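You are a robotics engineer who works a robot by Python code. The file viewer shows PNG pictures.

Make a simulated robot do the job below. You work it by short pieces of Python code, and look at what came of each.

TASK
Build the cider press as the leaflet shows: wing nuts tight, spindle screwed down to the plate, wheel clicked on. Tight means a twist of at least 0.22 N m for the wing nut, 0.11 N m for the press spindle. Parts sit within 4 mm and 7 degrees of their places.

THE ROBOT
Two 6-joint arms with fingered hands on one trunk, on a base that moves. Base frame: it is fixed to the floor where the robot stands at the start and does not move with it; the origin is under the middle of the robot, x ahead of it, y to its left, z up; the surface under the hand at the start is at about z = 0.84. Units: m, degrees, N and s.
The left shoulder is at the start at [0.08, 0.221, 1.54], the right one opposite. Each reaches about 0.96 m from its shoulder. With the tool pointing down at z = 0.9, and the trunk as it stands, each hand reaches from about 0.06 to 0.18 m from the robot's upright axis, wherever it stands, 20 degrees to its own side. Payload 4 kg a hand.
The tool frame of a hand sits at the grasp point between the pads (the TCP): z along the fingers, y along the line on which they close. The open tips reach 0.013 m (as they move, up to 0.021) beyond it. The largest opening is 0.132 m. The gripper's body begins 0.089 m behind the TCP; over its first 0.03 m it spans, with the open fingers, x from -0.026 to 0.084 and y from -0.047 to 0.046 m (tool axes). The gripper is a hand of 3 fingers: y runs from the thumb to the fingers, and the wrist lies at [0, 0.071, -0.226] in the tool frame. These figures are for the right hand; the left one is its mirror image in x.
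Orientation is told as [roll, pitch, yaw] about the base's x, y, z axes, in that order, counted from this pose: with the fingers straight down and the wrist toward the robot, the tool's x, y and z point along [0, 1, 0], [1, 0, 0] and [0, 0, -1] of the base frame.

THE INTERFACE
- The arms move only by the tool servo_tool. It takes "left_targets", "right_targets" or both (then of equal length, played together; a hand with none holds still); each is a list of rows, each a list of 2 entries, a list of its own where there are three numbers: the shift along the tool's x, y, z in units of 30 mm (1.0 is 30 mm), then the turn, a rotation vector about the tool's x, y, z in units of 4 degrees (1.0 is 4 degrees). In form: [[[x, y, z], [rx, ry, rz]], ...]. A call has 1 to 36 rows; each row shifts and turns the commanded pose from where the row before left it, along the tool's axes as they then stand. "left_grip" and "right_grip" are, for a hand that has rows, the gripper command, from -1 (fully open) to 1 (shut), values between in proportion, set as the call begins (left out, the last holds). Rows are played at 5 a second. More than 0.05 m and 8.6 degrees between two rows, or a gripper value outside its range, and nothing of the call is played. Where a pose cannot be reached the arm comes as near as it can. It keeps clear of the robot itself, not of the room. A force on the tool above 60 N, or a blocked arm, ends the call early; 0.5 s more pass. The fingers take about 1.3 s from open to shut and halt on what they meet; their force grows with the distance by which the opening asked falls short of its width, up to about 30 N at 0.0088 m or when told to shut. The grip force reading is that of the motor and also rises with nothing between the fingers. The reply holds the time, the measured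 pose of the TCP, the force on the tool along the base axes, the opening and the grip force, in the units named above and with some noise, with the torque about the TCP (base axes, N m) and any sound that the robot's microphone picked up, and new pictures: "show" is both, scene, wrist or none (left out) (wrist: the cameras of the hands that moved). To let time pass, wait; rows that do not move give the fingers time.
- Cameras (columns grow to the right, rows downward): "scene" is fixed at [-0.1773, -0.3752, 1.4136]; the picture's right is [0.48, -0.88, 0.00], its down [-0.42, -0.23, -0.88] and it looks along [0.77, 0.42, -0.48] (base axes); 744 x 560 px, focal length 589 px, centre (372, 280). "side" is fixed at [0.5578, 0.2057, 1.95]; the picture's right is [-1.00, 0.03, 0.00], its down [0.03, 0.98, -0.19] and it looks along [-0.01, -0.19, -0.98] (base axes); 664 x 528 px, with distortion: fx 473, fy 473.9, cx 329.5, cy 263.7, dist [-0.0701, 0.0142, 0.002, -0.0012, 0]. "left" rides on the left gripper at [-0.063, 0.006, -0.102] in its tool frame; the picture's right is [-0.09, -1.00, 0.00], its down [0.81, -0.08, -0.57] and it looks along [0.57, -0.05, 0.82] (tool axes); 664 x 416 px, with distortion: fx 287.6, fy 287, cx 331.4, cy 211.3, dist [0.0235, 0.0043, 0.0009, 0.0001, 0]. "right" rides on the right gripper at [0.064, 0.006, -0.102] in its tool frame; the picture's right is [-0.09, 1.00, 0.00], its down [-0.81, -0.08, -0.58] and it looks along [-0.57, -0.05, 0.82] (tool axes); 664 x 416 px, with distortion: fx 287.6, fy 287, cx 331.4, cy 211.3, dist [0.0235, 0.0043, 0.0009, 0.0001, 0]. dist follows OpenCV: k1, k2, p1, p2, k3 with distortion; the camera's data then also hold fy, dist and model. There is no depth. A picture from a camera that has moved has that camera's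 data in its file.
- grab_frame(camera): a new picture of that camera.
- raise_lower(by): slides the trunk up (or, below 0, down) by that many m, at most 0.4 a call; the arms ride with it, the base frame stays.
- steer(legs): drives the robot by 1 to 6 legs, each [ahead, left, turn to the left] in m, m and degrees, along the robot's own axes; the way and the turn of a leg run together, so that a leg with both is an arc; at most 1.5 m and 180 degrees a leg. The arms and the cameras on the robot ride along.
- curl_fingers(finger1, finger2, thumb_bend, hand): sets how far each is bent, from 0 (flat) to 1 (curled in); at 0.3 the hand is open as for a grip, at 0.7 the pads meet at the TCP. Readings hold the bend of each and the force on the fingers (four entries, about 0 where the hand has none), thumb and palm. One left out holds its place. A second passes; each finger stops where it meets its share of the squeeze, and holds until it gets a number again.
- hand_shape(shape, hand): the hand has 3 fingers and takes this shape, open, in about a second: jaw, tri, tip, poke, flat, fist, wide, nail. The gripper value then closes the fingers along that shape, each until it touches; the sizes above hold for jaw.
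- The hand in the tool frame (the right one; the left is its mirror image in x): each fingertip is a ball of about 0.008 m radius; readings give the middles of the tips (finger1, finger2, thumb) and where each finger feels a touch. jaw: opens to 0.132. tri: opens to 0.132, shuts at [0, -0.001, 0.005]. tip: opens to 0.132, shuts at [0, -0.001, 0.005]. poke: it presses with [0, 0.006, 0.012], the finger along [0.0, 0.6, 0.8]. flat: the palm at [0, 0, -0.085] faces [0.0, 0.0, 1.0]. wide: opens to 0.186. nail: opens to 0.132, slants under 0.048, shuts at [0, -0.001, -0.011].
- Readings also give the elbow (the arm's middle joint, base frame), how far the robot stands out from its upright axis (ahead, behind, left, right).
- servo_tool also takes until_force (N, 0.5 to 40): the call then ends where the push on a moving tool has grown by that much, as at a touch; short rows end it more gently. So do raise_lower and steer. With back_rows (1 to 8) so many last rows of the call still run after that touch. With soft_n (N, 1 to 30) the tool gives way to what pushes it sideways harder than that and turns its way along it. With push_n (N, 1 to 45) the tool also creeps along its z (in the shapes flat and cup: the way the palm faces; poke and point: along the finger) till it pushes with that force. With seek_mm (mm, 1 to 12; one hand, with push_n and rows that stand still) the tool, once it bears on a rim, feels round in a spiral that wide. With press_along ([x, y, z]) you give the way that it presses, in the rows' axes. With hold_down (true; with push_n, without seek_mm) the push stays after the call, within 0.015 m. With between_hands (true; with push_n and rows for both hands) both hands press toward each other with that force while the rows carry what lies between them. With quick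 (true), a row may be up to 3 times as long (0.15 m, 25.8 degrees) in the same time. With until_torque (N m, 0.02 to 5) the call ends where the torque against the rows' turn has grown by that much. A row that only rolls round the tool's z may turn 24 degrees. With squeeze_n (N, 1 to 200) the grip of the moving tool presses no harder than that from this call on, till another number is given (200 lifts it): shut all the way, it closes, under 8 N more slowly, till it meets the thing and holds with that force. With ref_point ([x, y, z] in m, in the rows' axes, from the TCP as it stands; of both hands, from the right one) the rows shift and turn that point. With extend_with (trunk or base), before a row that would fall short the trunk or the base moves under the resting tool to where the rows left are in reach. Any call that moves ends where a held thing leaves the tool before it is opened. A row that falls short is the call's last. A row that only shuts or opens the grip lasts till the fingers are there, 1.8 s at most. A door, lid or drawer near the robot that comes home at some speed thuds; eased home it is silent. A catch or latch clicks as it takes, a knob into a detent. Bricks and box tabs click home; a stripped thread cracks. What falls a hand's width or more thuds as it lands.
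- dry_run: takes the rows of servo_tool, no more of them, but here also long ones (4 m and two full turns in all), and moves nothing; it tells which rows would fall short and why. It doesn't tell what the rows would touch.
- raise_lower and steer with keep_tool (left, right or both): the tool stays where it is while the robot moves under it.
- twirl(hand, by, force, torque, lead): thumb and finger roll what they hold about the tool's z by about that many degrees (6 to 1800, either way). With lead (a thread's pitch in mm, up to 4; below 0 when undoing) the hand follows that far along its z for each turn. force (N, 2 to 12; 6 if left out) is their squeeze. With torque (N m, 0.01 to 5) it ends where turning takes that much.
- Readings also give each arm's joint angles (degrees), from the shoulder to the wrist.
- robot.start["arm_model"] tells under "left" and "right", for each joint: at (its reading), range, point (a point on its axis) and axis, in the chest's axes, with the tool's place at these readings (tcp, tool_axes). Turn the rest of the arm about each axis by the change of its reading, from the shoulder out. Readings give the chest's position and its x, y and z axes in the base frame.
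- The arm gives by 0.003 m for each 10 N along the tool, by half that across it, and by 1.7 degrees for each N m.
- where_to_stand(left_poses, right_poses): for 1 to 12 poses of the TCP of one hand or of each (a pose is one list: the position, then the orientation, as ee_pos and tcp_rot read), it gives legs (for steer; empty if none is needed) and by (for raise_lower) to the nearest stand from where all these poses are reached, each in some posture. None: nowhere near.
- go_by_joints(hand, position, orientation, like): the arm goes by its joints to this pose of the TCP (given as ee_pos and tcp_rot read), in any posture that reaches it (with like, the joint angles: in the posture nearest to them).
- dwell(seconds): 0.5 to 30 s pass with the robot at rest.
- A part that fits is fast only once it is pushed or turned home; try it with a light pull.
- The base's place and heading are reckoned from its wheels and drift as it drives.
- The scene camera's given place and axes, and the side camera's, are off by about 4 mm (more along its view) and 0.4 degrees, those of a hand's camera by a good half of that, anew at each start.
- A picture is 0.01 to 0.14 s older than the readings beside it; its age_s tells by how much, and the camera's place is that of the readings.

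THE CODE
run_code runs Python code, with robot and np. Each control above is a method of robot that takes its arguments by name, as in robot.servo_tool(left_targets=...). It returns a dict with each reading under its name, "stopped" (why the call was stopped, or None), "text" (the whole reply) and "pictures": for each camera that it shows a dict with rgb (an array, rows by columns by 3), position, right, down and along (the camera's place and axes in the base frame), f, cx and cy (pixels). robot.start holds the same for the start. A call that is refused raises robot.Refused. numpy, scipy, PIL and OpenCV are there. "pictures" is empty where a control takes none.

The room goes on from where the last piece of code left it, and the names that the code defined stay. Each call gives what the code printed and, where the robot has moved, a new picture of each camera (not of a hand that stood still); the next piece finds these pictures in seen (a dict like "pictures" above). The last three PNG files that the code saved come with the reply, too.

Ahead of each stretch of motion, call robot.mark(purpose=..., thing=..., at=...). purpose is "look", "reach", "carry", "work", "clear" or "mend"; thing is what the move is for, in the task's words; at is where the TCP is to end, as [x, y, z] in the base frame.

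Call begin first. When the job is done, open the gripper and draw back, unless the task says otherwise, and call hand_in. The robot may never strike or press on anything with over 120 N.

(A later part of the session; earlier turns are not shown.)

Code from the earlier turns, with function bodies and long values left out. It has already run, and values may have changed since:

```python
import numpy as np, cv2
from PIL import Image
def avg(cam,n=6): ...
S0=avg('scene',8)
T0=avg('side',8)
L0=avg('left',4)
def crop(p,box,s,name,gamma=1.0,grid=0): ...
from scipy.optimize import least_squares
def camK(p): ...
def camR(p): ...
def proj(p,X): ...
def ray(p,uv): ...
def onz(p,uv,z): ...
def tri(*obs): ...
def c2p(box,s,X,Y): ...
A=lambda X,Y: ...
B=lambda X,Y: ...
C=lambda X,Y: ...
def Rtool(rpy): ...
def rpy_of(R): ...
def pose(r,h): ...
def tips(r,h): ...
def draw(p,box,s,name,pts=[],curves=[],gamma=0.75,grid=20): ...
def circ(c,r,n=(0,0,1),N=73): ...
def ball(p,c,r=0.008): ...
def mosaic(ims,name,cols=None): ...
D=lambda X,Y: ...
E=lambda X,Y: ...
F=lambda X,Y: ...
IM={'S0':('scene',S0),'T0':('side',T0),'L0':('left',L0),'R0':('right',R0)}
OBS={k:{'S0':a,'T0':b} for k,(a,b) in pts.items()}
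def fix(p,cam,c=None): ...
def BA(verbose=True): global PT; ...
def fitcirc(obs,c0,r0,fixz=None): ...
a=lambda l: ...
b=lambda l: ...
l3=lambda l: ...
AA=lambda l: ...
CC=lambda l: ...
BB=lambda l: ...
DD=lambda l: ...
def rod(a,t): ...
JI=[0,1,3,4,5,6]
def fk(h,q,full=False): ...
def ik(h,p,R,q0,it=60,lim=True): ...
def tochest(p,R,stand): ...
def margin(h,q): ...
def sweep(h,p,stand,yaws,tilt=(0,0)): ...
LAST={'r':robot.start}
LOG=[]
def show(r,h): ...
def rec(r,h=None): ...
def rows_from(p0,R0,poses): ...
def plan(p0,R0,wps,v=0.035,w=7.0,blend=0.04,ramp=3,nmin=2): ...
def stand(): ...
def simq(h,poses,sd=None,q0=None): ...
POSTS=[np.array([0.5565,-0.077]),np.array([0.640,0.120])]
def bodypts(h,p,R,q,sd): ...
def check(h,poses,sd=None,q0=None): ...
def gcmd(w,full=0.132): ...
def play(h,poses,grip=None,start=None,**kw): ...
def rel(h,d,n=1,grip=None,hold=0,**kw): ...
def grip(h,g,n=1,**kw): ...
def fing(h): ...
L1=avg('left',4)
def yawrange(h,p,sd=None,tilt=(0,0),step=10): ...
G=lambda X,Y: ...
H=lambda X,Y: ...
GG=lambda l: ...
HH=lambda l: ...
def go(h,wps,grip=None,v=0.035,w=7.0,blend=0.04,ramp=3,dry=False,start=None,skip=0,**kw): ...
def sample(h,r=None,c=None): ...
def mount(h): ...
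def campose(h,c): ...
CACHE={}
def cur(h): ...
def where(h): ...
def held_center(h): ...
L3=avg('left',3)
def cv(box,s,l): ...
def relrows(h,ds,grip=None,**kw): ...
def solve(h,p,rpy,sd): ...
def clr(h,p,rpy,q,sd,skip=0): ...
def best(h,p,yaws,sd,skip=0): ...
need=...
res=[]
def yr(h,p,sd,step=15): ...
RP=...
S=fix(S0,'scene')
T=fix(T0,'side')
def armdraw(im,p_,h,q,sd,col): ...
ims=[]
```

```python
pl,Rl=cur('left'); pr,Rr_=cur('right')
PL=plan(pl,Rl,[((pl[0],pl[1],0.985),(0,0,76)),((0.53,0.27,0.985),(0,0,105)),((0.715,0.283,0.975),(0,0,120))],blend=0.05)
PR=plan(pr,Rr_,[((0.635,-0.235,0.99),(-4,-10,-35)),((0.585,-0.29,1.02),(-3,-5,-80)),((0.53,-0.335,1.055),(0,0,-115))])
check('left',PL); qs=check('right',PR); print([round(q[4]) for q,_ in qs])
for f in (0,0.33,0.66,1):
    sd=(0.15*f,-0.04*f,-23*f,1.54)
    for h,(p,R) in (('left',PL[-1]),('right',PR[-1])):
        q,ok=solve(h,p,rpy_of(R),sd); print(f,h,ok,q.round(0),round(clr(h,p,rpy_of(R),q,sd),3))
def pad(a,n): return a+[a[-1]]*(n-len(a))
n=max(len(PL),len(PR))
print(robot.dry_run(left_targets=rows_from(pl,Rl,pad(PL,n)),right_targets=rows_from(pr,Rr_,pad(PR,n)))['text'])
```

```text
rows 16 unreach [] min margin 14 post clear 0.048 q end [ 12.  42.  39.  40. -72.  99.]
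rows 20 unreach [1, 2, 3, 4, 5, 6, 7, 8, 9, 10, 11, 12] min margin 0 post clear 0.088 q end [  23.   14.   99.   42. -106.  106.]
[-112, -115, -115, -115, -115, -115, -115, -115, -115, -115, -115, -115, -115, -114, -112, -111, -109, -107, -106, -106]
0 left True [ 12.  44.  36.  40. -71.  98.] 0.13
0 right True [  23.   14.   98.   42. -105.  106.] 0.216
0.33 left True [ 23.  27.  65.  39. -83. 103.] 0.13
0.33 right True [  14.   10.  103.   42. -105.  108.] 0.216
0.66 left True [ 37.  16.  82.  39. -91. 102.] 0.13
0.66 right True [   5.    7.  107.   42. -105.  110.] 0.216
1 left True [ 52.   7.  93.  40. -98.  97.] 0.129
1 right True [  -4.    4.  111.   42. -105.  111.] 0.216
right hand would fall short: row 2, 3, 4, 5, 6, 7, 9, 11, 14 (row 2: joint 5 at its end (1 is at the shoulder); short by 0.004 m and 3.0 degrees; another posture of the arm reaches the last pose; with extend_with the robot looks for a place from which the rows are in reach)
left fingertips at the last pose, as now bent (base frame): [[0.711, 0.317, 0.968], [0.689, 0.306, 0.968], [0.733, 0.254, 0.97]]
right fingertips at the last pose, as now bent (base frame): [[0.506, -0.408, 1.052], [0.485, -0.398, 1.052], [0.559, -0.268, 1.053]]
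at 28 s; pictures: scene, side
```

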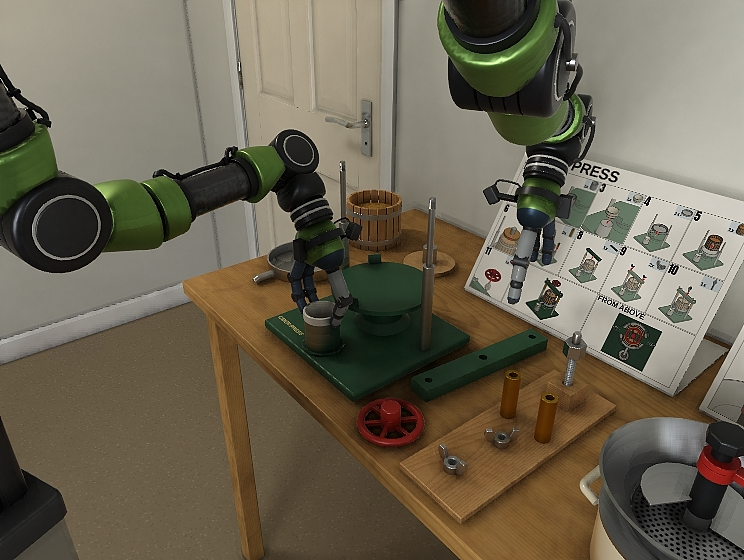

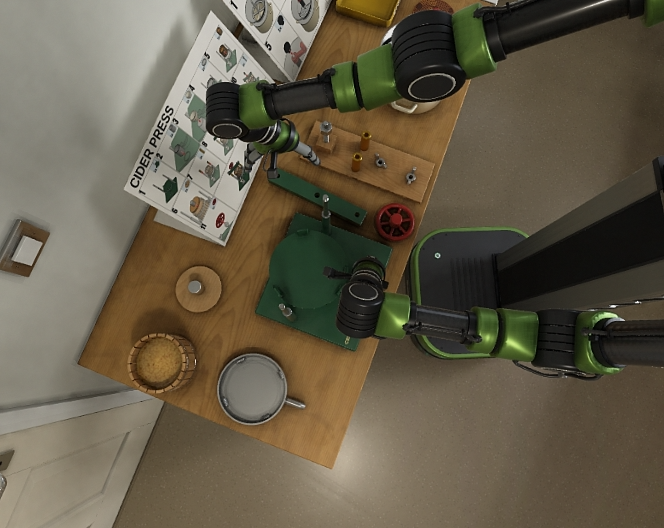

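```python
def fkw(h,q,sd):
    p,R=fk(h,q); Rz=rod([0,0,1],np.radians(sd[2])); return Rz@p+[sd[0],sd[1],sd[3]],Rz@R
def jway(h,p0,R0,p1,rpy1,n=8,sd=None,q0=None):
    sd=sd or stand(); q0=np.array(LAST['r'][h+'_joint angles'])[JI] if q0 is None else q0
    qa,_=ik(h,*tochest(p0,R0,sd),q0,lim=False); qb,ok=solve(h,p1,rpy1,sd); assert ok
    return [fkw(h,qa+(qb-qa)*t,sd) for t in np.linspace(0,1,n+1)[1:]]
W=jway('right',pr,Rr_,(0.53,-0.335,1.055),(0,0,-115))
for p,R in W: print(p,rpy_of(R).round(0))
PR=plan(pr,Rr_,W); check('right',PR); n=max(len(PL),len(PR))
print(robot.dry_run(left_targets=rows_from(pl,Rl,pad(PL,n)),right_targets=rows_from(pr,Rr_,pad(PR,n)))['text'])
```

```text
[ 0.6659 -0.2342  0.9783] [ -2.  -5. -15.]
[ 0.6712 -0.2645  0.9771] [ -3. -10. -30.]
[ 0.6659 -0.2922  0.9803] [ -2. -12. -46.]
[ 0.6511 -0.3151  0.9875] [ -0. -13. -61.]
[ 0.6285 -0.3317  0.9984] [  2. -12. -76.]
[ 0.5997 -0.3408  1.0131] [  3.  -9. -90.]
[ 0.5664 -0.3419  1.0318] [   2.   -5. -103.]
[ 0.53  -0.335  1.055] [   0.   -0. -115.]
rows 20 unreach [0] min margin 5 post clear 0.090 q end [  23.   14.   99.   42. -106.  106.]
every row is in reach
left fingertips at the last pose, as now bent (base frame): [[0.711, 0.317, 0.968], [0.689, 0.306, 0.968], [0.733, 0.254, 0.97]]
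right fingertips at the last pose, as now bent (base frame): [[0.506, -0.408, 1.052], [0.485, -0.398, 1.052], [0.559, -0.268, 1.053]]
at 28 s; pictures: scene, side
```

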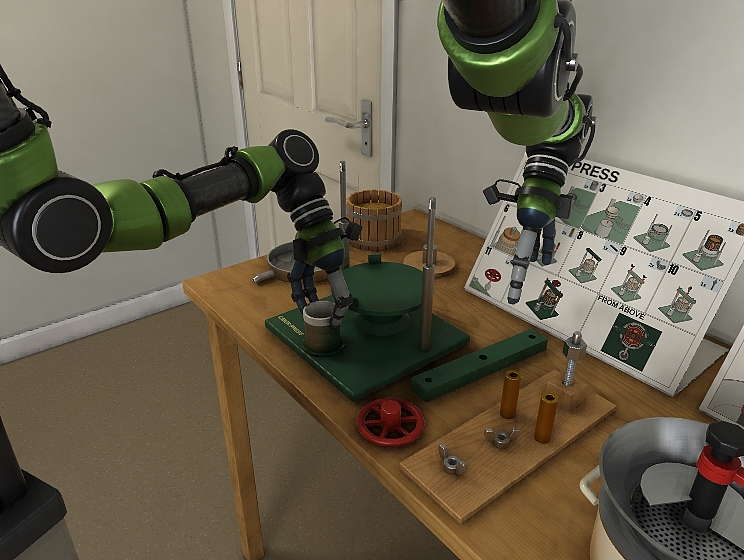

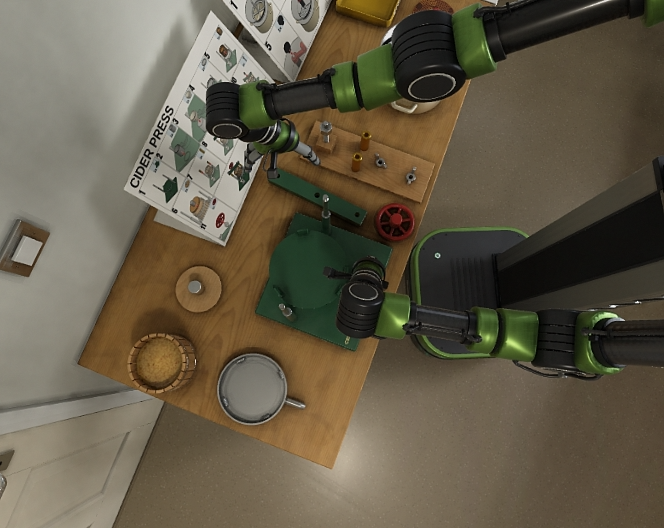

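```python
robot.mark(purpose='clear',thing='sieve',at=[pl[0],pl[1],0.985])
r=grip('left',gcmd(0.088))
robot.mark(purpose='reach',thing='tray',at=[0.735,0.279,0.86])
r=rec(robot.servo_tool(left_targets=rows_from(pl,Rl,pad(PL,n)),right_targets=rows_from(pr,Rr_,pad(PR,n)),right_grip=gcmd(0.05)),'left'); show(r,'right')
where('left');where('right')
L9=avg('left',4);R9=avg('right',4);S9=avg('scene',8);T9=avg('side',8); r9=LAST['r']
crop(S9,(280,260,370,370),8,'a.png',0.6); crop(S9,(460,140,744,400),4,'b.png',1)
```

```text
t=29.6 stopped: None | pos [0.4838 0.0697 0.9239] rot [-0.3, -0.2, 70.3] F [-1.1, 0.0, -0.5] M [0.04, 0.02, -0.02] w 0.0863 gf 0.0
    left joints allow a turn about the tool's z of: [30.0, -80.0]
t=34.8 stopped: None | pos [0.7171 0.2824 0.9726] rot [0.2, -0.3, 119.9] F [-1.0, 0.4, 0.4] M [-0.04, 0.02, 0.0] w 0.0864 gf 0.1
    left joints allow a turn about the tool's z of: [10.0, -60.0] / right joints allow a turn about the tool's z of: [70.0, -10.0]
t=34.8 stopped: None | pos [ 0.5259 -0.337   1.0566] rot [0.1, 0.0, -115.1] F [0.0, 0.3, -0.5] M [0.01, -0.02, 0.0] w 0.0493 gf 0.0
    left joints allow a turn about the tool's z of: [10.0, -60.0] / right joints allow a turn about the tool's z of: [70.0, -10.0]
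left cam-pose [0.717  0.2825 0.9742] [  0.15  -0.12 119.83]
right cam-pose [ 0.5276 -0.335   1.056 ] [   0.06   -0.07 -115.13]
at 35 s; pictures: scene, right, left, side, a.png, b.png
```

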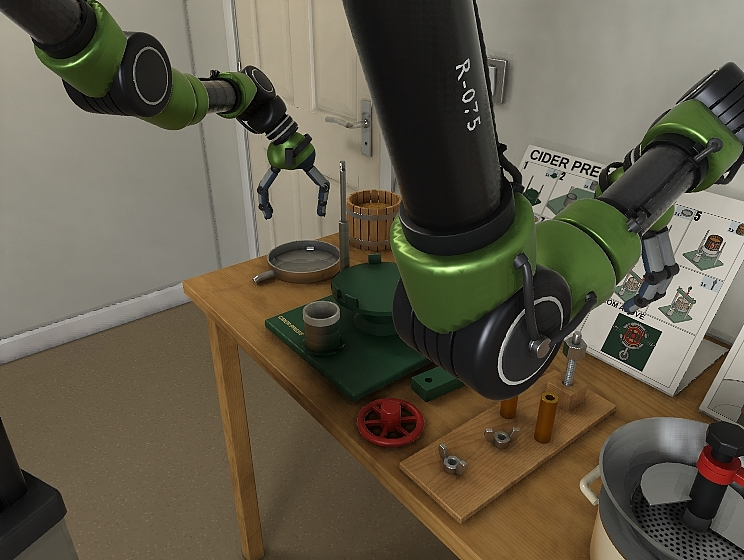

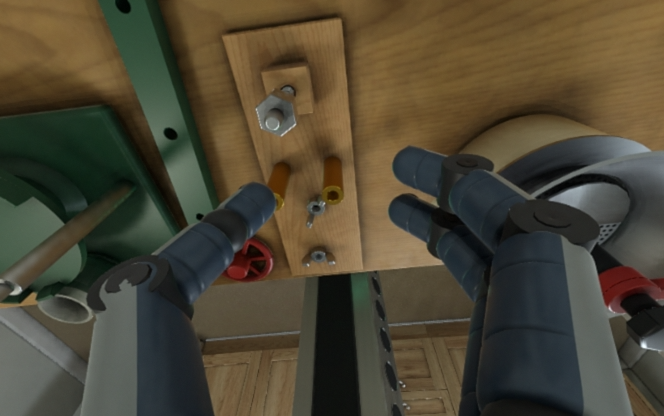

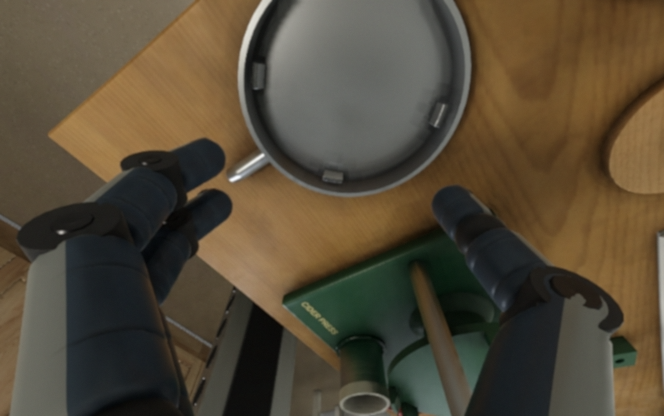

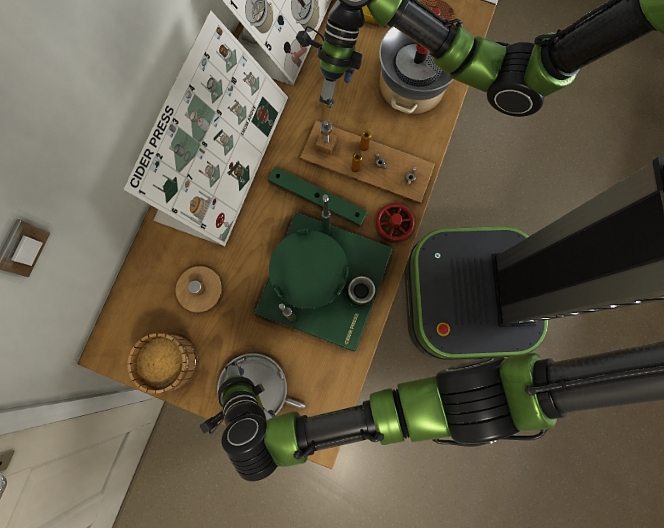

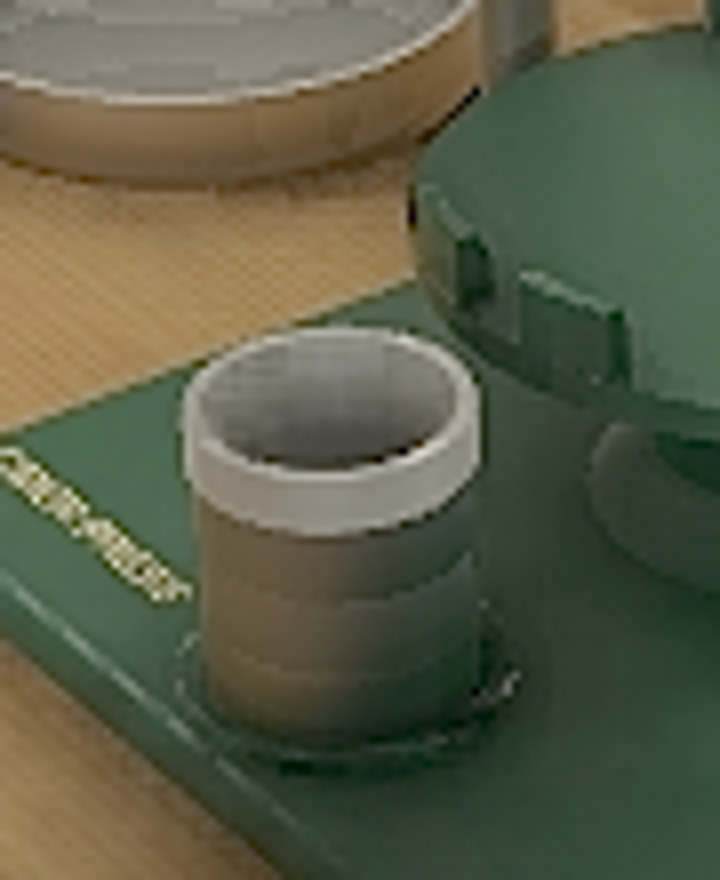

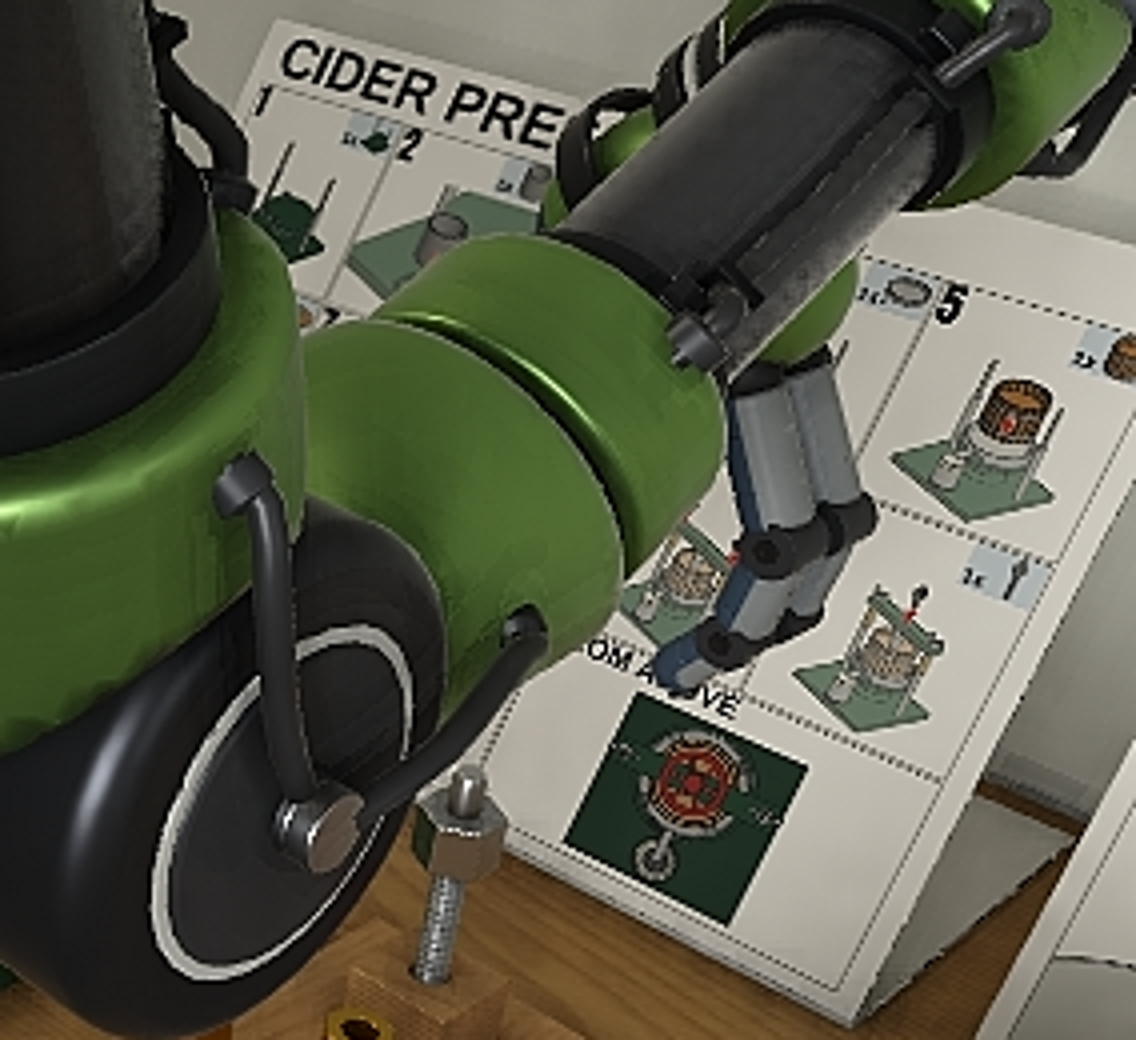

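```python
src=np.float32([[124,188],[211,10],[288,97],[224,245]]); dst=np.float32([[0,0],[1200,0],[1200,850],[0,850]])
Image.fromarray(cv2.warpPerspective(T9['rgb'],cv2.getPerspectiveTransform(src,dst),(1200,850),flags=cv2.INTER_CUBIC)).save('a.png')
Rc=fix(R9,'right'); names=['sp top','sl2','nut1','nut2','bar hole far','bar hole mid','bar hole near','brd FL','brd FR','brd NR','brd NL','base BR']
draw(Rc,(80,0,400,300),3.6,'b.png',[PT[k] for k in names]);
Lc=fix(L9,'left')
draw(Lc,(30,0,500,416),2.5,'c.png',[PT[k] for k in ['lugA','lugB','lugC','spout tip','base FL','table corner']],[circ((0.7349,0.2793,0.866),0.078)]);
```

```text
at 35 s; pictures: a.png, b.png, c.png
```

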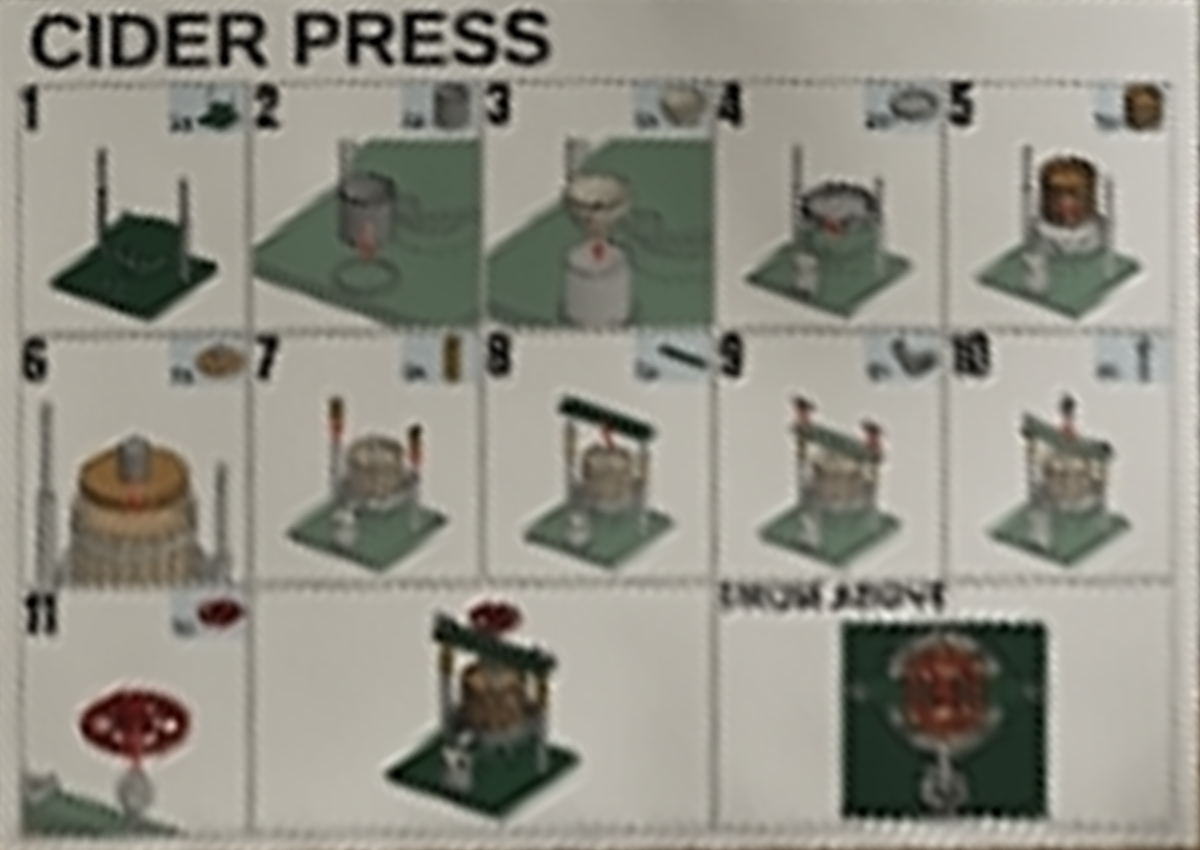

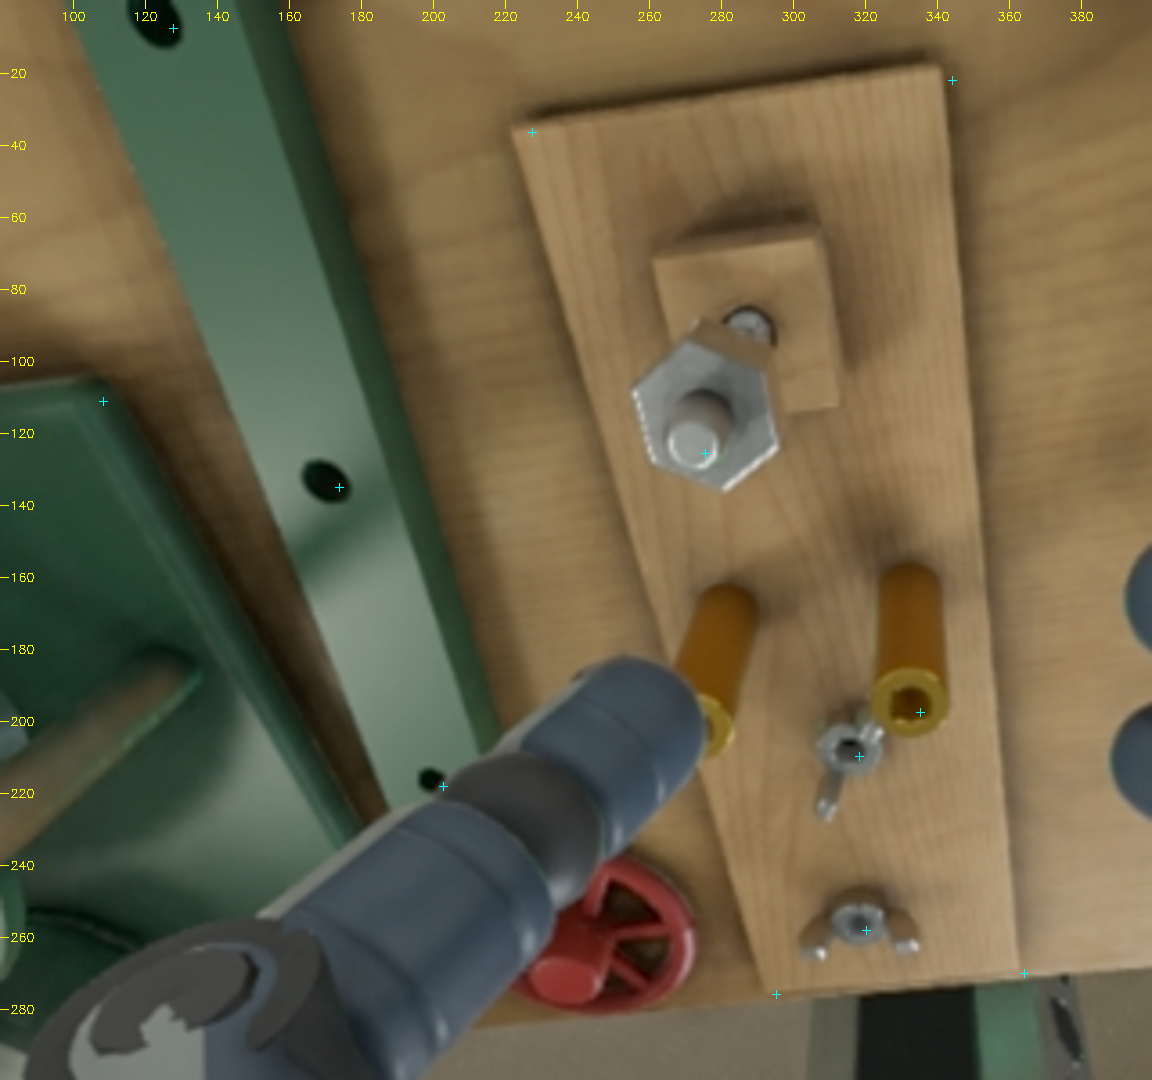

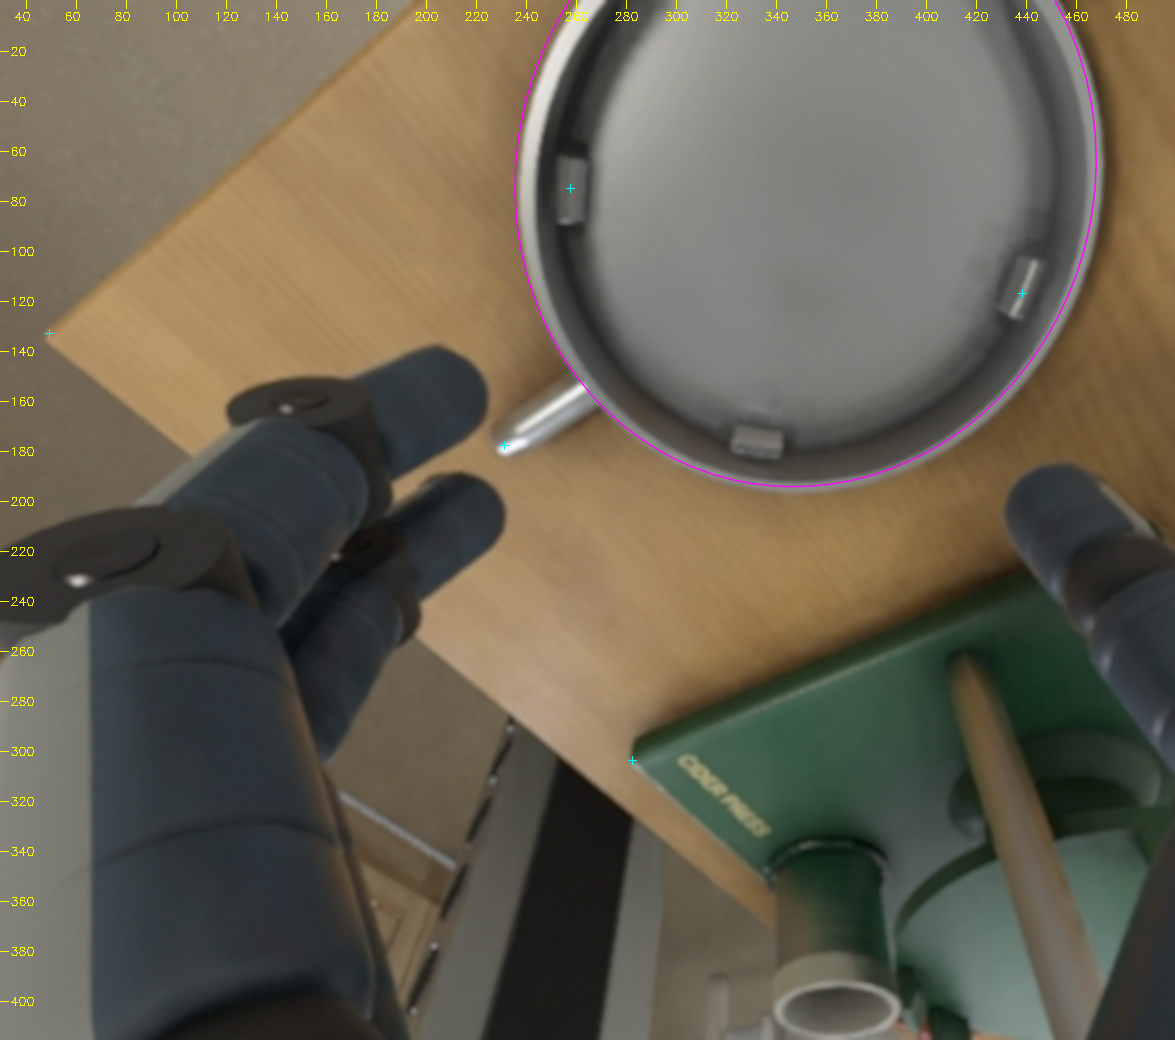

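```python
IM['R9']=('right',R9); IM['L9']=('left',L9)
J=lambda X,Y:c2p((80,0),3.6,X,Y); K_=lambda X,Y:c2p((30,0),2.5,X,Y)
for k,u in {'sp top':(693,444),'sl2':(910,703),'nut1':(849,749),'nut2':(858,922),'bar hole far':(155,17),'bar hole mid':(326,481),'bar hole near':(431,780),'brd FL':(511,127),'brd FR':(940,66),'brd NR':(1018,968),'brd NL':(765,990)}.items(): OBS[k]['R9']=J(*u)
OBS['lugB']['L9']=K_(571,189); OBS['lugC']['L9']=K_(1023,287); OBS['base FL']['L9']=K_(633,757); OBS['table corner']['L9']=K_(47,337)
OBS['lugD']={'L9':K_(757,440),'L1':G(464,311),'L0':l3([(606,352)])[0]}
BA()
```

```text
scene [ 4.4671 -2.9201  2.3304] [-0.1388 -0.0343  0.0725]
side [-0.3997 -0.635   2.3933] [0.3707 0.0822 0.0099]
left [ 0.3803 -1.4283  1.418 ] [-0.0736 -0.0127 -0.0417]
right [-0.687  -2.6563 -0.6744] [-0.1279 -0.1918  0.1852]
postR top [ 0.5581 -0.0767  1.1171] {'S0': [-0.3, -0.0], 'T0': [-0.1, -0.6]}
postL top [0.6414 0.1206 1.1177] {'S0': [-0.1, 0.1], 'T0': [0.2, -0.0]}
postR sh [ 0.5579 -0.077   1.01  ] {'S0': [-0.0, -0.0], 'T0': [-0.0, 0.1]}
postL sh [0.6402 0.1207 1.01  ] {'S0': [0.2, 0.0], 'T0': [-0.2, 0.2]}
base FR [ 0.4047 -0.0333  0.8553] {'S0': [-0.1, -0.2], 'T0': [0.0, -0.3]}
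ring [0.4852 0.0705 0.8637] {'S0': [-0.0, 0.0], 'T0': [-0.0, -0.0]}
bar hole near [ 0.4845 -0.1166  0.8614] {'S0': [0.2, 0.0], 'T0': [-0.1, 0.4], 'R9': [0.2, 0.3]}
bar hole mid [ 0.5788 -0.1692  0.8612] {'S0': [0.4, 0.1], 'T0': [0.0, 0.0], 'R0': [-0.3, -0.3], 'R9': [-0.1, -0.1]}
wheel hub [ 0.3926 -0.0998  0.8723] {'S0': [0.0, -0.0], 'T0': [0.0, 0.0]}
cup top [0.5499 0.2925 0.8964] {'S0': [-0.1, 0.0], 'T0': [-0.1, -0.1]}
sieve top [0.5829 0.3841 0.8683] {'S0': [0.4, 0.1], 'T0': [0.1, 0.2], 'L1': [0.0, 0.3]}
basket top [0.9246 0.2147 0.9393] {'S0': [-0.3, 0.1], 'T0': [-0.1, -0.2]}
table corner [0.5627 0.4598 0.8382] {'S0': [-0.9, -1.3], 'T0': [0.1, -0.3], 'L1': [0.4, -1.1], 'L9': [0.2, -0.4]}
plate knob [0.8621 0.0478 0.8875] {'S0': [-0.0, 0.0], 'T0': [-0.0, -0.0]}
spout tip [0.6203 0.3213 0.852 ] {'T0': [-0.5, 0.2], 'L1': [0.6, 0.1]}
base BR [ 0.6285 -0.1284  0.8562] {'S0': [-0.3, 0.3], 'T0': [-0.4, -0.2]}
tab BL [0.6659 0.0734 0.946 ] {'S0': [0.1, -0.0], 'T0': [0.1, 0.1]}
bar hole far [ 0.6729 -0.2215  0.8613] {'S0': [-0.1, -0.0], 'R0': [-0.1, 0.1], 'R9': [-0.1, -0.1]}
sl1 [ 0.4819 -0.2399  0.9184] {'S0': [0.0, 0.0], 'T0': [-0.0, 0.0], 'R0': [-0.0, -0.0]}
sl2 [ 0.4577 -0.2949  0.9185] {'S0': [-0.5, 0.2], 'T0': [-0.1, 0.0], 'R0': [0.6, 1.0], 'R9': [-0.1, 0.3]}
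nut1 [ 0.4213 -0.2497  0.8604] {'S0': [-0.0, -0.1], 'T0': [0.2, -0.2], 'R0': [0.2, -0.3], 'R9': [0.1, 0.1]}
nut2 [ 0.3498 -0.2086  0.8605] {'S0': [0.1, 0.1], 'T0': [-0.1, 0.1], 'R9': [-0.1, 0.5]}
sp top [ 0.5521 -0.3029  0.9652] {'S0': [0.1, 0.2], 'R0': [-0.1, 0.1], 'R9': [-0.3, 0.0]}
brd FL [ 0.6189 -0.274   0.8483] {'S0': [-0.3, -0.1], 'T0': [-0.1, 0.5], 'R0': [-0.2, -0.0], 'R9': [1.2, -0.8]}
brd FR [ 0.5755 -0.3722  0.8479] {'S0': [0.2, 0.0], 'T0': [-0.3, -0.1], 'R0': [0.1, -0.3], 'R9': [-0.2, 0.5]}
brd NL [ 0.3255 -0.1475  0.847 ] {'S0': [0.4, -0.4], 'T0': [0.8, 0.9], 'R9': [0.8, -0.0]}
brd NR [ 0.2839 -0.2464  0.8478] {'S0': [-0.1, 0.0], 'T0': [-0.0, -0.3], 'R9': [-0.3, -0.0]}
bar c1 [ 0.6968 -0.2147  0.8604] {'S0': [0.4, -0.1], 'R0': [-0.2, -0.5]}
bar c2 [ 0.6789 -0.2469  0.8592] {'S0': [0.4, -0.1], 'R0': [-0.3, -0.6]}
bar c3 [ 0.4766 -0.0924  0.861 ] {'S0': [0.1, -0.0], 'T0': [0.1, 0.1]}
bar c4 [ 0.4605 -0.1237  0.861 ] {'S0': [-0.2, 0.0], 'T0': [-0.2, -0.3]}
table far [1.1481 0.2134 0.8383] {'S0': [-0.1, 0.1], 'T0': [-0.1, -0.1]}
base FL [0.5014 0.2016 0.8567] {'S0': [0.2, 0.2], 'T0': [-0.0, 0.4], 'L1': [-0.1, 0.0], 'L9': [0.1, 0.7]}
lugA [0.7969 0.3056 0.8514] {'S0': [0.0, 0.3], 'T0': [0.6, 0.1], 'L0': [-0.3, 0.4], 'L1': [-0.5, -0.6]}
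lugB [0.7076 0.3394 0.8518] {'T0': [-0.4, -0.2], 'L0': [0.1, 0.5], 'L1': [0.5, 0.0], 'L9': [0.1, -0.2]}
lugC [0.7618 0.2156 0.8536] {'T0': [0.5, 0.1], 'L0': [-1.2, -0.4], 'L1': [0.3, 0.1], 'L9': [-0.1, 0.0]}
lugD [0.6724 0.2505 0.8516] {'L0': [-0.4, 0.1], 'L1': [0.4, -0.1], 'L9': [-0.1, 0.1]}
{'S0[304. 228.]': array([ 1.4, -0.4]), 'S0[513 298]': array([-0.8, -0.1]), 'S0[532. 256.]': array([-1., -0.]), 'S0[546. 260.]': array([ 0.1, -0.2]), 'T0[203. 358.]': array([ 1.6, -0.8]), 'T0[203. 372.]': array([ 1. , -0.3]), 'T0[316. 162.]': array([ 0.3, -0.2])}
at 35 s; pictures: none, as the robot has not moved
```

```python
S=fix(S0,'scene');T=fix(T0,'side')
PR_=(PT['postR top'][:2]+PT['postR sh'][:2])/2; PL_=(PT['postL top'][:2]+PT['postL sh'][:2])/2; CEN=(PR_+PL_)/2
POSTS[:]=[PR_,PL_]; print(PR_,PL_,CEN,np.linalg.norm(PL_-PR_),np.degrees(np.arctan2(*(PL_-PR_)[::-1])))
pol=lambda X,c:(round(float(np.linalg.norm(X[:2]-c)),4),round(float(np.degrees(np.arctan2(X[1]-c[1],X[0]-c[0]))%360),1))
for q in cv((255,215),8,[(335,130),(435,122),(740,410),(735,505),(712,568),(660,645),(152,583),(200,660)]): print(pol(onz(T,q,0.946),CEN))
Lc=fix(L3,'left')
for q in cv((182,20),4,[(178,215),(158,260),(518,350),(508,405),(805,395),(808,450),(1148,352),(1150,410)]): print('hand',pol(onz(Lc,q,0.945),CEN))
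La=fix(L0,'left');Lb=fix(L1,'left');Ld=fix(L9,'left')
x,e=fitcirc([(T,b([(84,150),(320,388),(140,302),(500,316),(555,235)])+HH([(280,318),(140,378)])),(La,l3([(121,340),(360,114),(645,375),(410,609),(200,540),(180,190),(550,195),(560,550)])),(Lb,GG([(49,245),(245,27),(490,300),(300,524),(130,440),(110,85),(410,125)])),(Ld,[K_(518,190),K_(1104,165),K_(800,492),K_(600,405),K_(1020,385),K_(572,0),K_(1062,0)]),(S,a([(539,232),(800,105),(790,337),(620,142),(620,308),(1000,143),(980,297)]))],(0.735,0.279,0.866),0.078)
print('tray',x,e,'spout',pol(PT['spout tip'],x[:2]),[pol(PT[k],x[:2]) for k in ('lugA','lugB','lugC','lugD')]); TRAY=x
print('basket',fitcirc([(S,AA([(778,159),(888,198),(778,238),(668,198)])),(T,CC([(62,680),(168,571),(165,782),(268,676),(92,603),(92,750)]))],(0.9238,0.213,0.939),0.06))
print('plate',fitcirc([(S,AA([(893,452),(1102,452),(1040,491),(940,408),(1060,410)])),(T,CC([(229,416),(392,416),(310,334),(308,498)]))],(0.8607,0.0464,0.85),0.06))
robot.mark(purpose='reach',thing='tray',at=[0.735,0.279,0.86])
r=rec(robot.steer(legs=[[0.156,-0.009,-23]],keep_tool='both'),'left'); show(r,'right'); print(r['robot x, y, heading'],r['chest position'],stand())
where('left');where('right')
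```

```text
[ 0.558  -0.0769] [0.6408 0.1206] [0.5994 0.0219] 0.2141879108098102 67.2387964748297
(0.0843, 286.5)
(0.0823, 267.6)
(0.0835, 179.8)
(0.0853, 162.2)
(0.0859, 150.1)
(0.0869, 133.5)
(0.0862, 29.2)
(0.0889, 45.2)
hand (0.0848, 135.7)
hand (0.0879, 135.5)
hand (0.0845, 150.5)
hand (0.0881, 150.6)
hand (0.0847, 163.5)
hand (0.0884, 164.0)
hand (0.0842, 178.5)
hand (0.0882, 178.7)
tray [0.7351 0.2787 0.8671 0.0777] 1.24 spout (0.1224, 159.6) [(0.0674, 23.6), (0.0667, 114.3), (0.0685, 292.9), (0.0687, 204.2)]
basket (array([0.9243, 0.2138, 0.9402, 0.0623]), np.float64(0.39))
plate (array([0.8622, 0.0474, 0.8523, 0.0552]), np.float64(0.3))
t=39.1 stopped: None | pos [0.7135 0.2875 0.9722] rot [0.0, -0.2, 120.1] F [-0.4, 0.1, -0.5] M [0.01, -0.01, -0.03] w 0.0864 gf 0.1
t=39.1 stopped: None | pos [ 0.5277 -0.3318  1.0573] rot [-0.2, 0.3, -114.8] F [-0.1, -0.4, -0.6] M [0.02, 0.02, 0.04] w 0.0493 gf 0.0
[0.1485, -0.0385, -22.7] [0.1522, -0.0385, 1.5401] (0.1522, -0.0385, np.float64(-22.68024400474331), 1.5401)
left cam-pose [0.7143 0.2875 0.9732] [ -0.01  -0.02 120.24]
right cam-pose [ 0.5291 -0.3314  1.0555] [  -0.31    0.22 -114.72]
at 39 s; pictures: scene, right, left, side
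```

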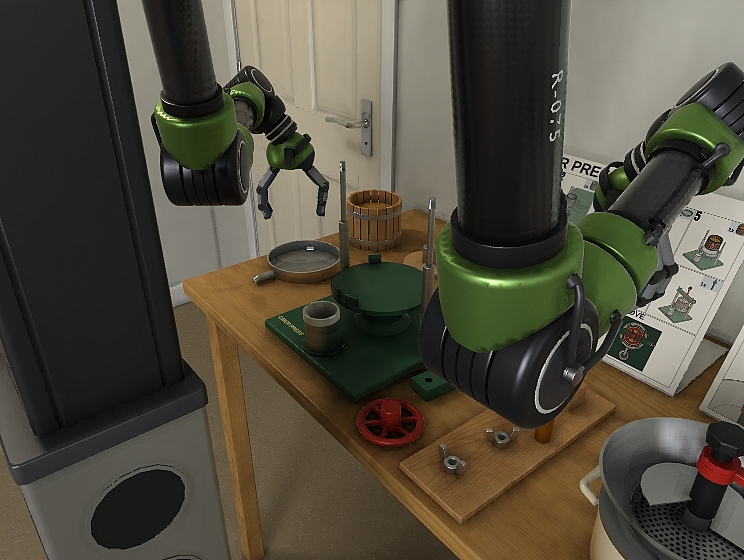

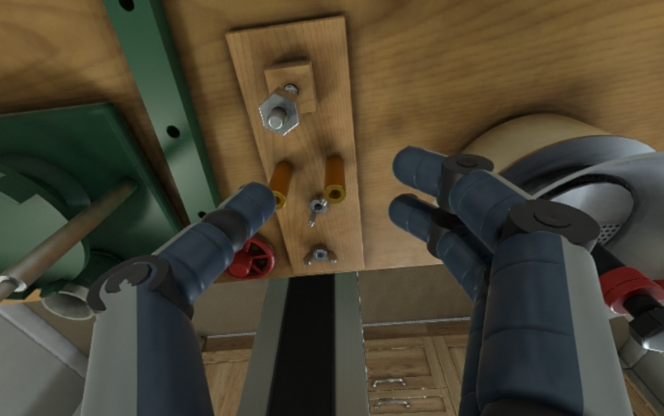

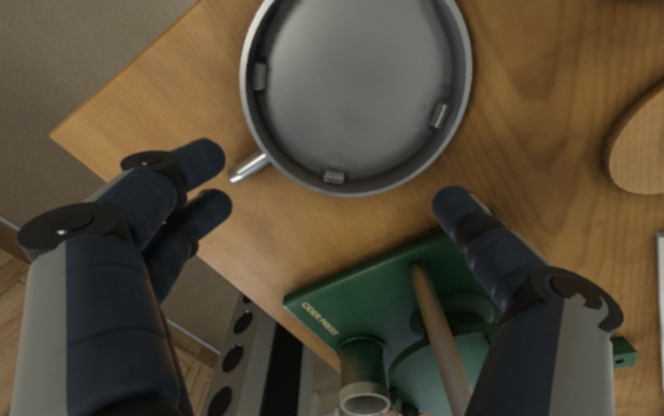

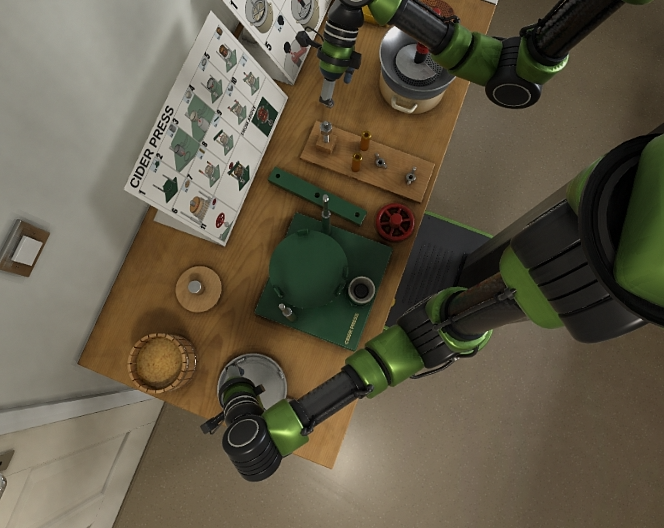

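```python
L10=avg('left',4);R10=avg('right',4)
def track(p0,p1,X):
    g0=cv2.cvtColor(p0['rgb'],cv2.COLOR_RGB2GRAY); g1=cv2.cvtColor(p1['rgb'],cv2.COLOR_RGB2GRAY)
    u=np.float32(X).reshape(-1,1,2); v,stt,_=cv2.calcOpticalFlowPyrLK(g0,g1,u,None,winSize=(13,13),maxLevel=2); return v.reshape(-1,2)
def drifted(p,d):
    Rz=rod([0,0,1],np.radians(d[2])); q=dict(p); c=np.array([0.6,0,0])
    q['position']=Rz@(np.array(p['position'])-c)+c+[d[0],d[1],0]
    for k in ('right','down','along'): q[k]=Rz@np.array(p[k])
    return q
pairs=[]
for cam,p0,p1,key in (('left',L9,L10,'L9'),('right',R9,R10,'R9')):
    c0=fix(p0,cam); ks=[k for k in OBS if key in OBS[k] and k not in('brd NL','brd NR','bar hole near')]
    X=np.array([PT[k] for k in ks]); u0=proj(c0,X); u1=track(p0,p1,u0); pairs.append((cam,p1,X,u1)); print(cam,ks,(u1-u0).round(1).tolist())
def f(d): return np.concatenate([(proj(fix(drifted(p1,d),cam),X)-u1).ravel() for cam,p1,X,u1 in pairs])
s=least_squares(f,[0,0,0],x_scale=[.001,.001,.1]); print(s.x,s.fun.round(1))
for cam,p1,X,u1 in pairs:
    s2=least_squares(lambda d:(proj(fix(drifted(p1,d),cam),X)-u1).ravel(),[0,0,0],x_scale=[.001,.001,.1]); print(cam,s2.x,np.abs(s2.fun).max())
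```

```text
left ['table corner', 'base FL', 'lugB', 'lugC', 'lugD'] [[1.5, 0.3], [0.4, 0.8], [2.1, -7.2], [0.2, 2.4], [0.7, 0.2]]
right ['bar hole mid', 'bar hole far', 'sl2', 'nut1', 'nut2', 'sp top', 'brd FL', 'brd FR'] [[2.7, -2.0], [4.0, -1.9], [2.1, -1.1], [2.0, -1.4], [1.9, -1.3], [3.0, -1.1], [3.3, -1.8], [3.2, -1.9]]
[ 0.0003 -0.0029 -0.1441] [-1.3 -0.9  0.3  0.2  0.8  7.   2.9 -1.6  1.5  0.4 -1.2  0.5 -2.2 -0.6 -0.5  0.9 -0.8  0.7 -1.1  0.4 -0.5  1.2 -1.2  0.1 -0.3  0.8]
left [-0.0005 -0.0038 -0.2513] 5.78652513028112
right [ 0.0014 -0.0022 -0.3415] 1.3613576934882872
at 39 s; pictures: none, as the robot has not moved
```

```python
c0=fix(L9,'left')
X=np.array([PT[k] for k in ['table corner','base FL','lugD','spout tip']]+[onz(c0,u,z) for u,z in (((310,310),0.858),((330,328),0.858),((625,342),0.861),((365,402),0.925),((440,108),0.852),((257,63),0.852))])
u0=proj(c0,X); u1=track(L9,L10,u0); print((u1-u0).round(1).tolist()); pairs[0]=('left',L10,X,u1)
s=least_squares(f,[0,0,0],x_scale=[.001,.001,.1],loss='soft_l1',f_scale=0.5); print(s.x,s.fun.round(1))
for cam,p1,X,u1 in pairs:
    s2=least_squares(lambda d:(proj(fix(drifted(p1,d),cam),X)-u1).ravel(),[0,0,0],x_scale=[.001,.001,.1],loss='soft_l1',f_scale=0.5); print(cam,s2.x,s2.fun.round(1))
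```

```text
[[1.5, 0.3], [0.4, 0.8], [0.7, 0.2], [1.1, 0.3], [0.6, 0.5], [0.1, 0.2], [0.0, 0.3], [7.0, 3.0], [0.9, 0.8], [1.8, 0.7]]
[ 0.0007 -0.0028 -0.2411] [-1.1  0.3  0.3  0.6  1.   1.1  0.3  0.8  0.1  0.9  0.5  1.2  0.5  1.1 -6.2 -1.2  1.4  0.7  0.6  0.3 -1.   0.4 -2.1 -0.6 -0.2  0.6 -0.5  0.5 -0.7  0.3 -0.4
  0.7 -1.1 -0.1 -0.2  0.3]
left [ 0.0002 -0.0033 -0.2997] [-1.8  0.   0.1  0.4  0.5  0.6 -0.3  0.4 -0.1  0.7  0.4  1.   0.7  0.7 -6.3 -1.4  1.  -0.1 -0.2 -0.4]
right [ 0.0015 -0.0023 -0.3787] [-0.3  0.5 -1.6 -0.5  0.6  0.4  0.2  0.3  0.1  0.1  0.4  0.4 -0.7 -0.2  0.2 -0.1]
at 39 s; pictures: none, as the robot has not moved
```

```python
DR=np.array([0.0007,-0.0028,-0.28])
def snap(cam,n=3):
    p=avg(cam,n)
    return fix(drifted(p,DR),cam) if cam in('left','right') else fix(p,cam)
def cur(h):
    key=(h,len(LOG))
    if key not in CACHE: CACHE[key]=sample(h)
    return campose(h,drifted(CACHE[key],DR))
def stand():
    r=LAST['r']; cp=np.array(r['chest position']); ax=np.array(r['chest axes']); Rz=rod([0,0,1],np.radians(DR[2])); c=np.array([0.6,0,0])
    cp=Rz@(cp-c)+c+[DR[0],DR[1],0]; return (cp[0],cp[1],float(np.degrees(np.arctan2(ax[0][1],ax[0][0]))+DR[2]),cp[2])
def mark(purpose,thing,at): robot.mark(purpose=purpose,thing=thing,at=[round(float(x),4) for x in np.array(at)-[DR[0],DR[1],0]])
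r=rec(robot.hand_shape(shape='wide',hand='left'),'left'); fing('left'); where('left'); print(stand())
```

```text
t=40.0 stopped: None | pos [0.7139 0.2877 0.9723] rot [0.0, -0.2, 120.1] F [-0.6, -0.3, -0.2] M [0.03, 0.0, -0.01] w 0.1854 gf 0.2
tips [[-0.0111, 0.1008, -0.0117], [0.0119, 0.101, -0.0123], [0.0, -0.1018, -0.0132]] ff [0.0, 0.1, 0.1, 0.1, 0.1, 0.0] q [52.8, 6.9, 0.0, 94.0, 40.5, -98.2, 97.0] chest [0.1523, -0.0384, 1.5401]
left cam-pose [0.7166 0.2844 0.9731] [ -0.01  -0.03 119.94]
(np.float64(0.15281768892210454), np.float64(-0.03901167523773611), -22.960244004743313, np.float64(1.5401))
at 40 s; pictures: scene, left, side
```

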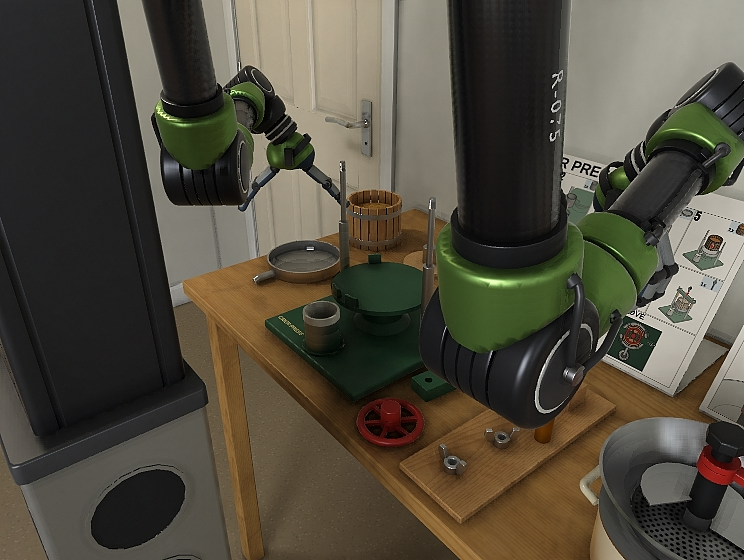

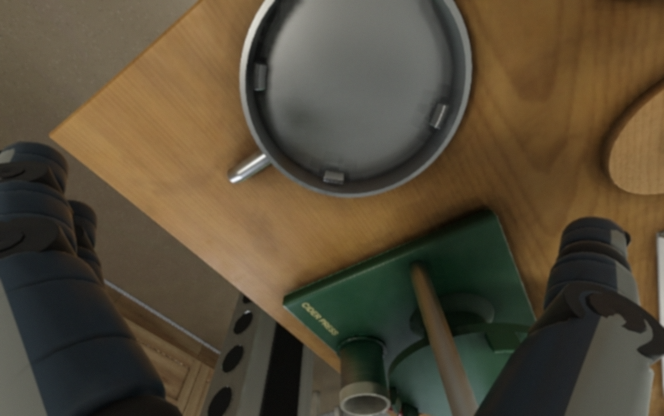

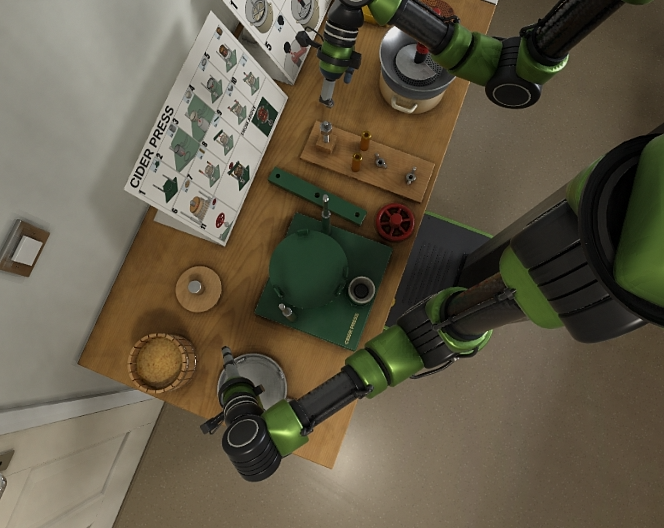

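```python
TC=np.array([0.7351,0.2790])
mark('reach','tray',(*TC,0.853))
r=go('left',[((*TC,0.915),(0,0,118.5)),((*TC,0.853),(0,0,118.5))],v=0.028,blend=0.04); where('left')
Lc=snap('left'); draw(Lc,(0,0,664,416),1.8,'a.png',[],[circ((*TC,0.867),0.0777)]);
r=grip('left',1,squeeze_n=20); fing('left'); pg,Rg=where('left'); print(held_center('left'))
Lg=snap('left'); Sg=snap('scene',5); crop(Sg,(240,190,370,300),8,'b.png',0.7)
```

```text
rows 8 unreach [] min margin 18 post clear 0.106 q end [ 51.  12.  67.  40. -81.  83.]
t=42.8 stopped: None | pos [0.7338 0.2813 0.854 ] rot [-0.1, -0.2, 118.8] F [0.0, -0.3, 0.4] M [0.02, 0.0, -0.02] w 0.1854 gf 0.1
    left joints allow a turn about the tool's z of: [270.0, -70.0]
left cam-pose [0.7344 0.2771 0.8527] [  0.02  -0.16 118.48]
t=44.5 stopped: None | pos [0.7346 0.2818 0.8557] rot [-0.2, 0.2, 118.6] F [0.8, -1.3, 4.7] M [-0.23, -0.09, 0.01] w 0.156 gf 19.8
    left joints allow a turn about the tool's z of: [270.0, -70.0]
tips [[-0.0125, 0.0865, -0.0023], [0.0117, 0.0856, -0.002], [0.0, -0.0854, -0.0019]] ff [9.9, 10.4, 0.0, 0.0, 21.2, 0.0] q [51.0, 11.4, 0.0, 68.1, 40.8, -81.6, 83.3] chest [0.152, -0.0388, 1.5402]
left cam-pose [0.7368 0.277  0.8555] [ -0.26   0.28 118.43]
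(array([-0.0036,  0.0007]), np.float64(0.08621874421201875))
at 45 s; pictures: scene, left, side, a.png, b.png
```

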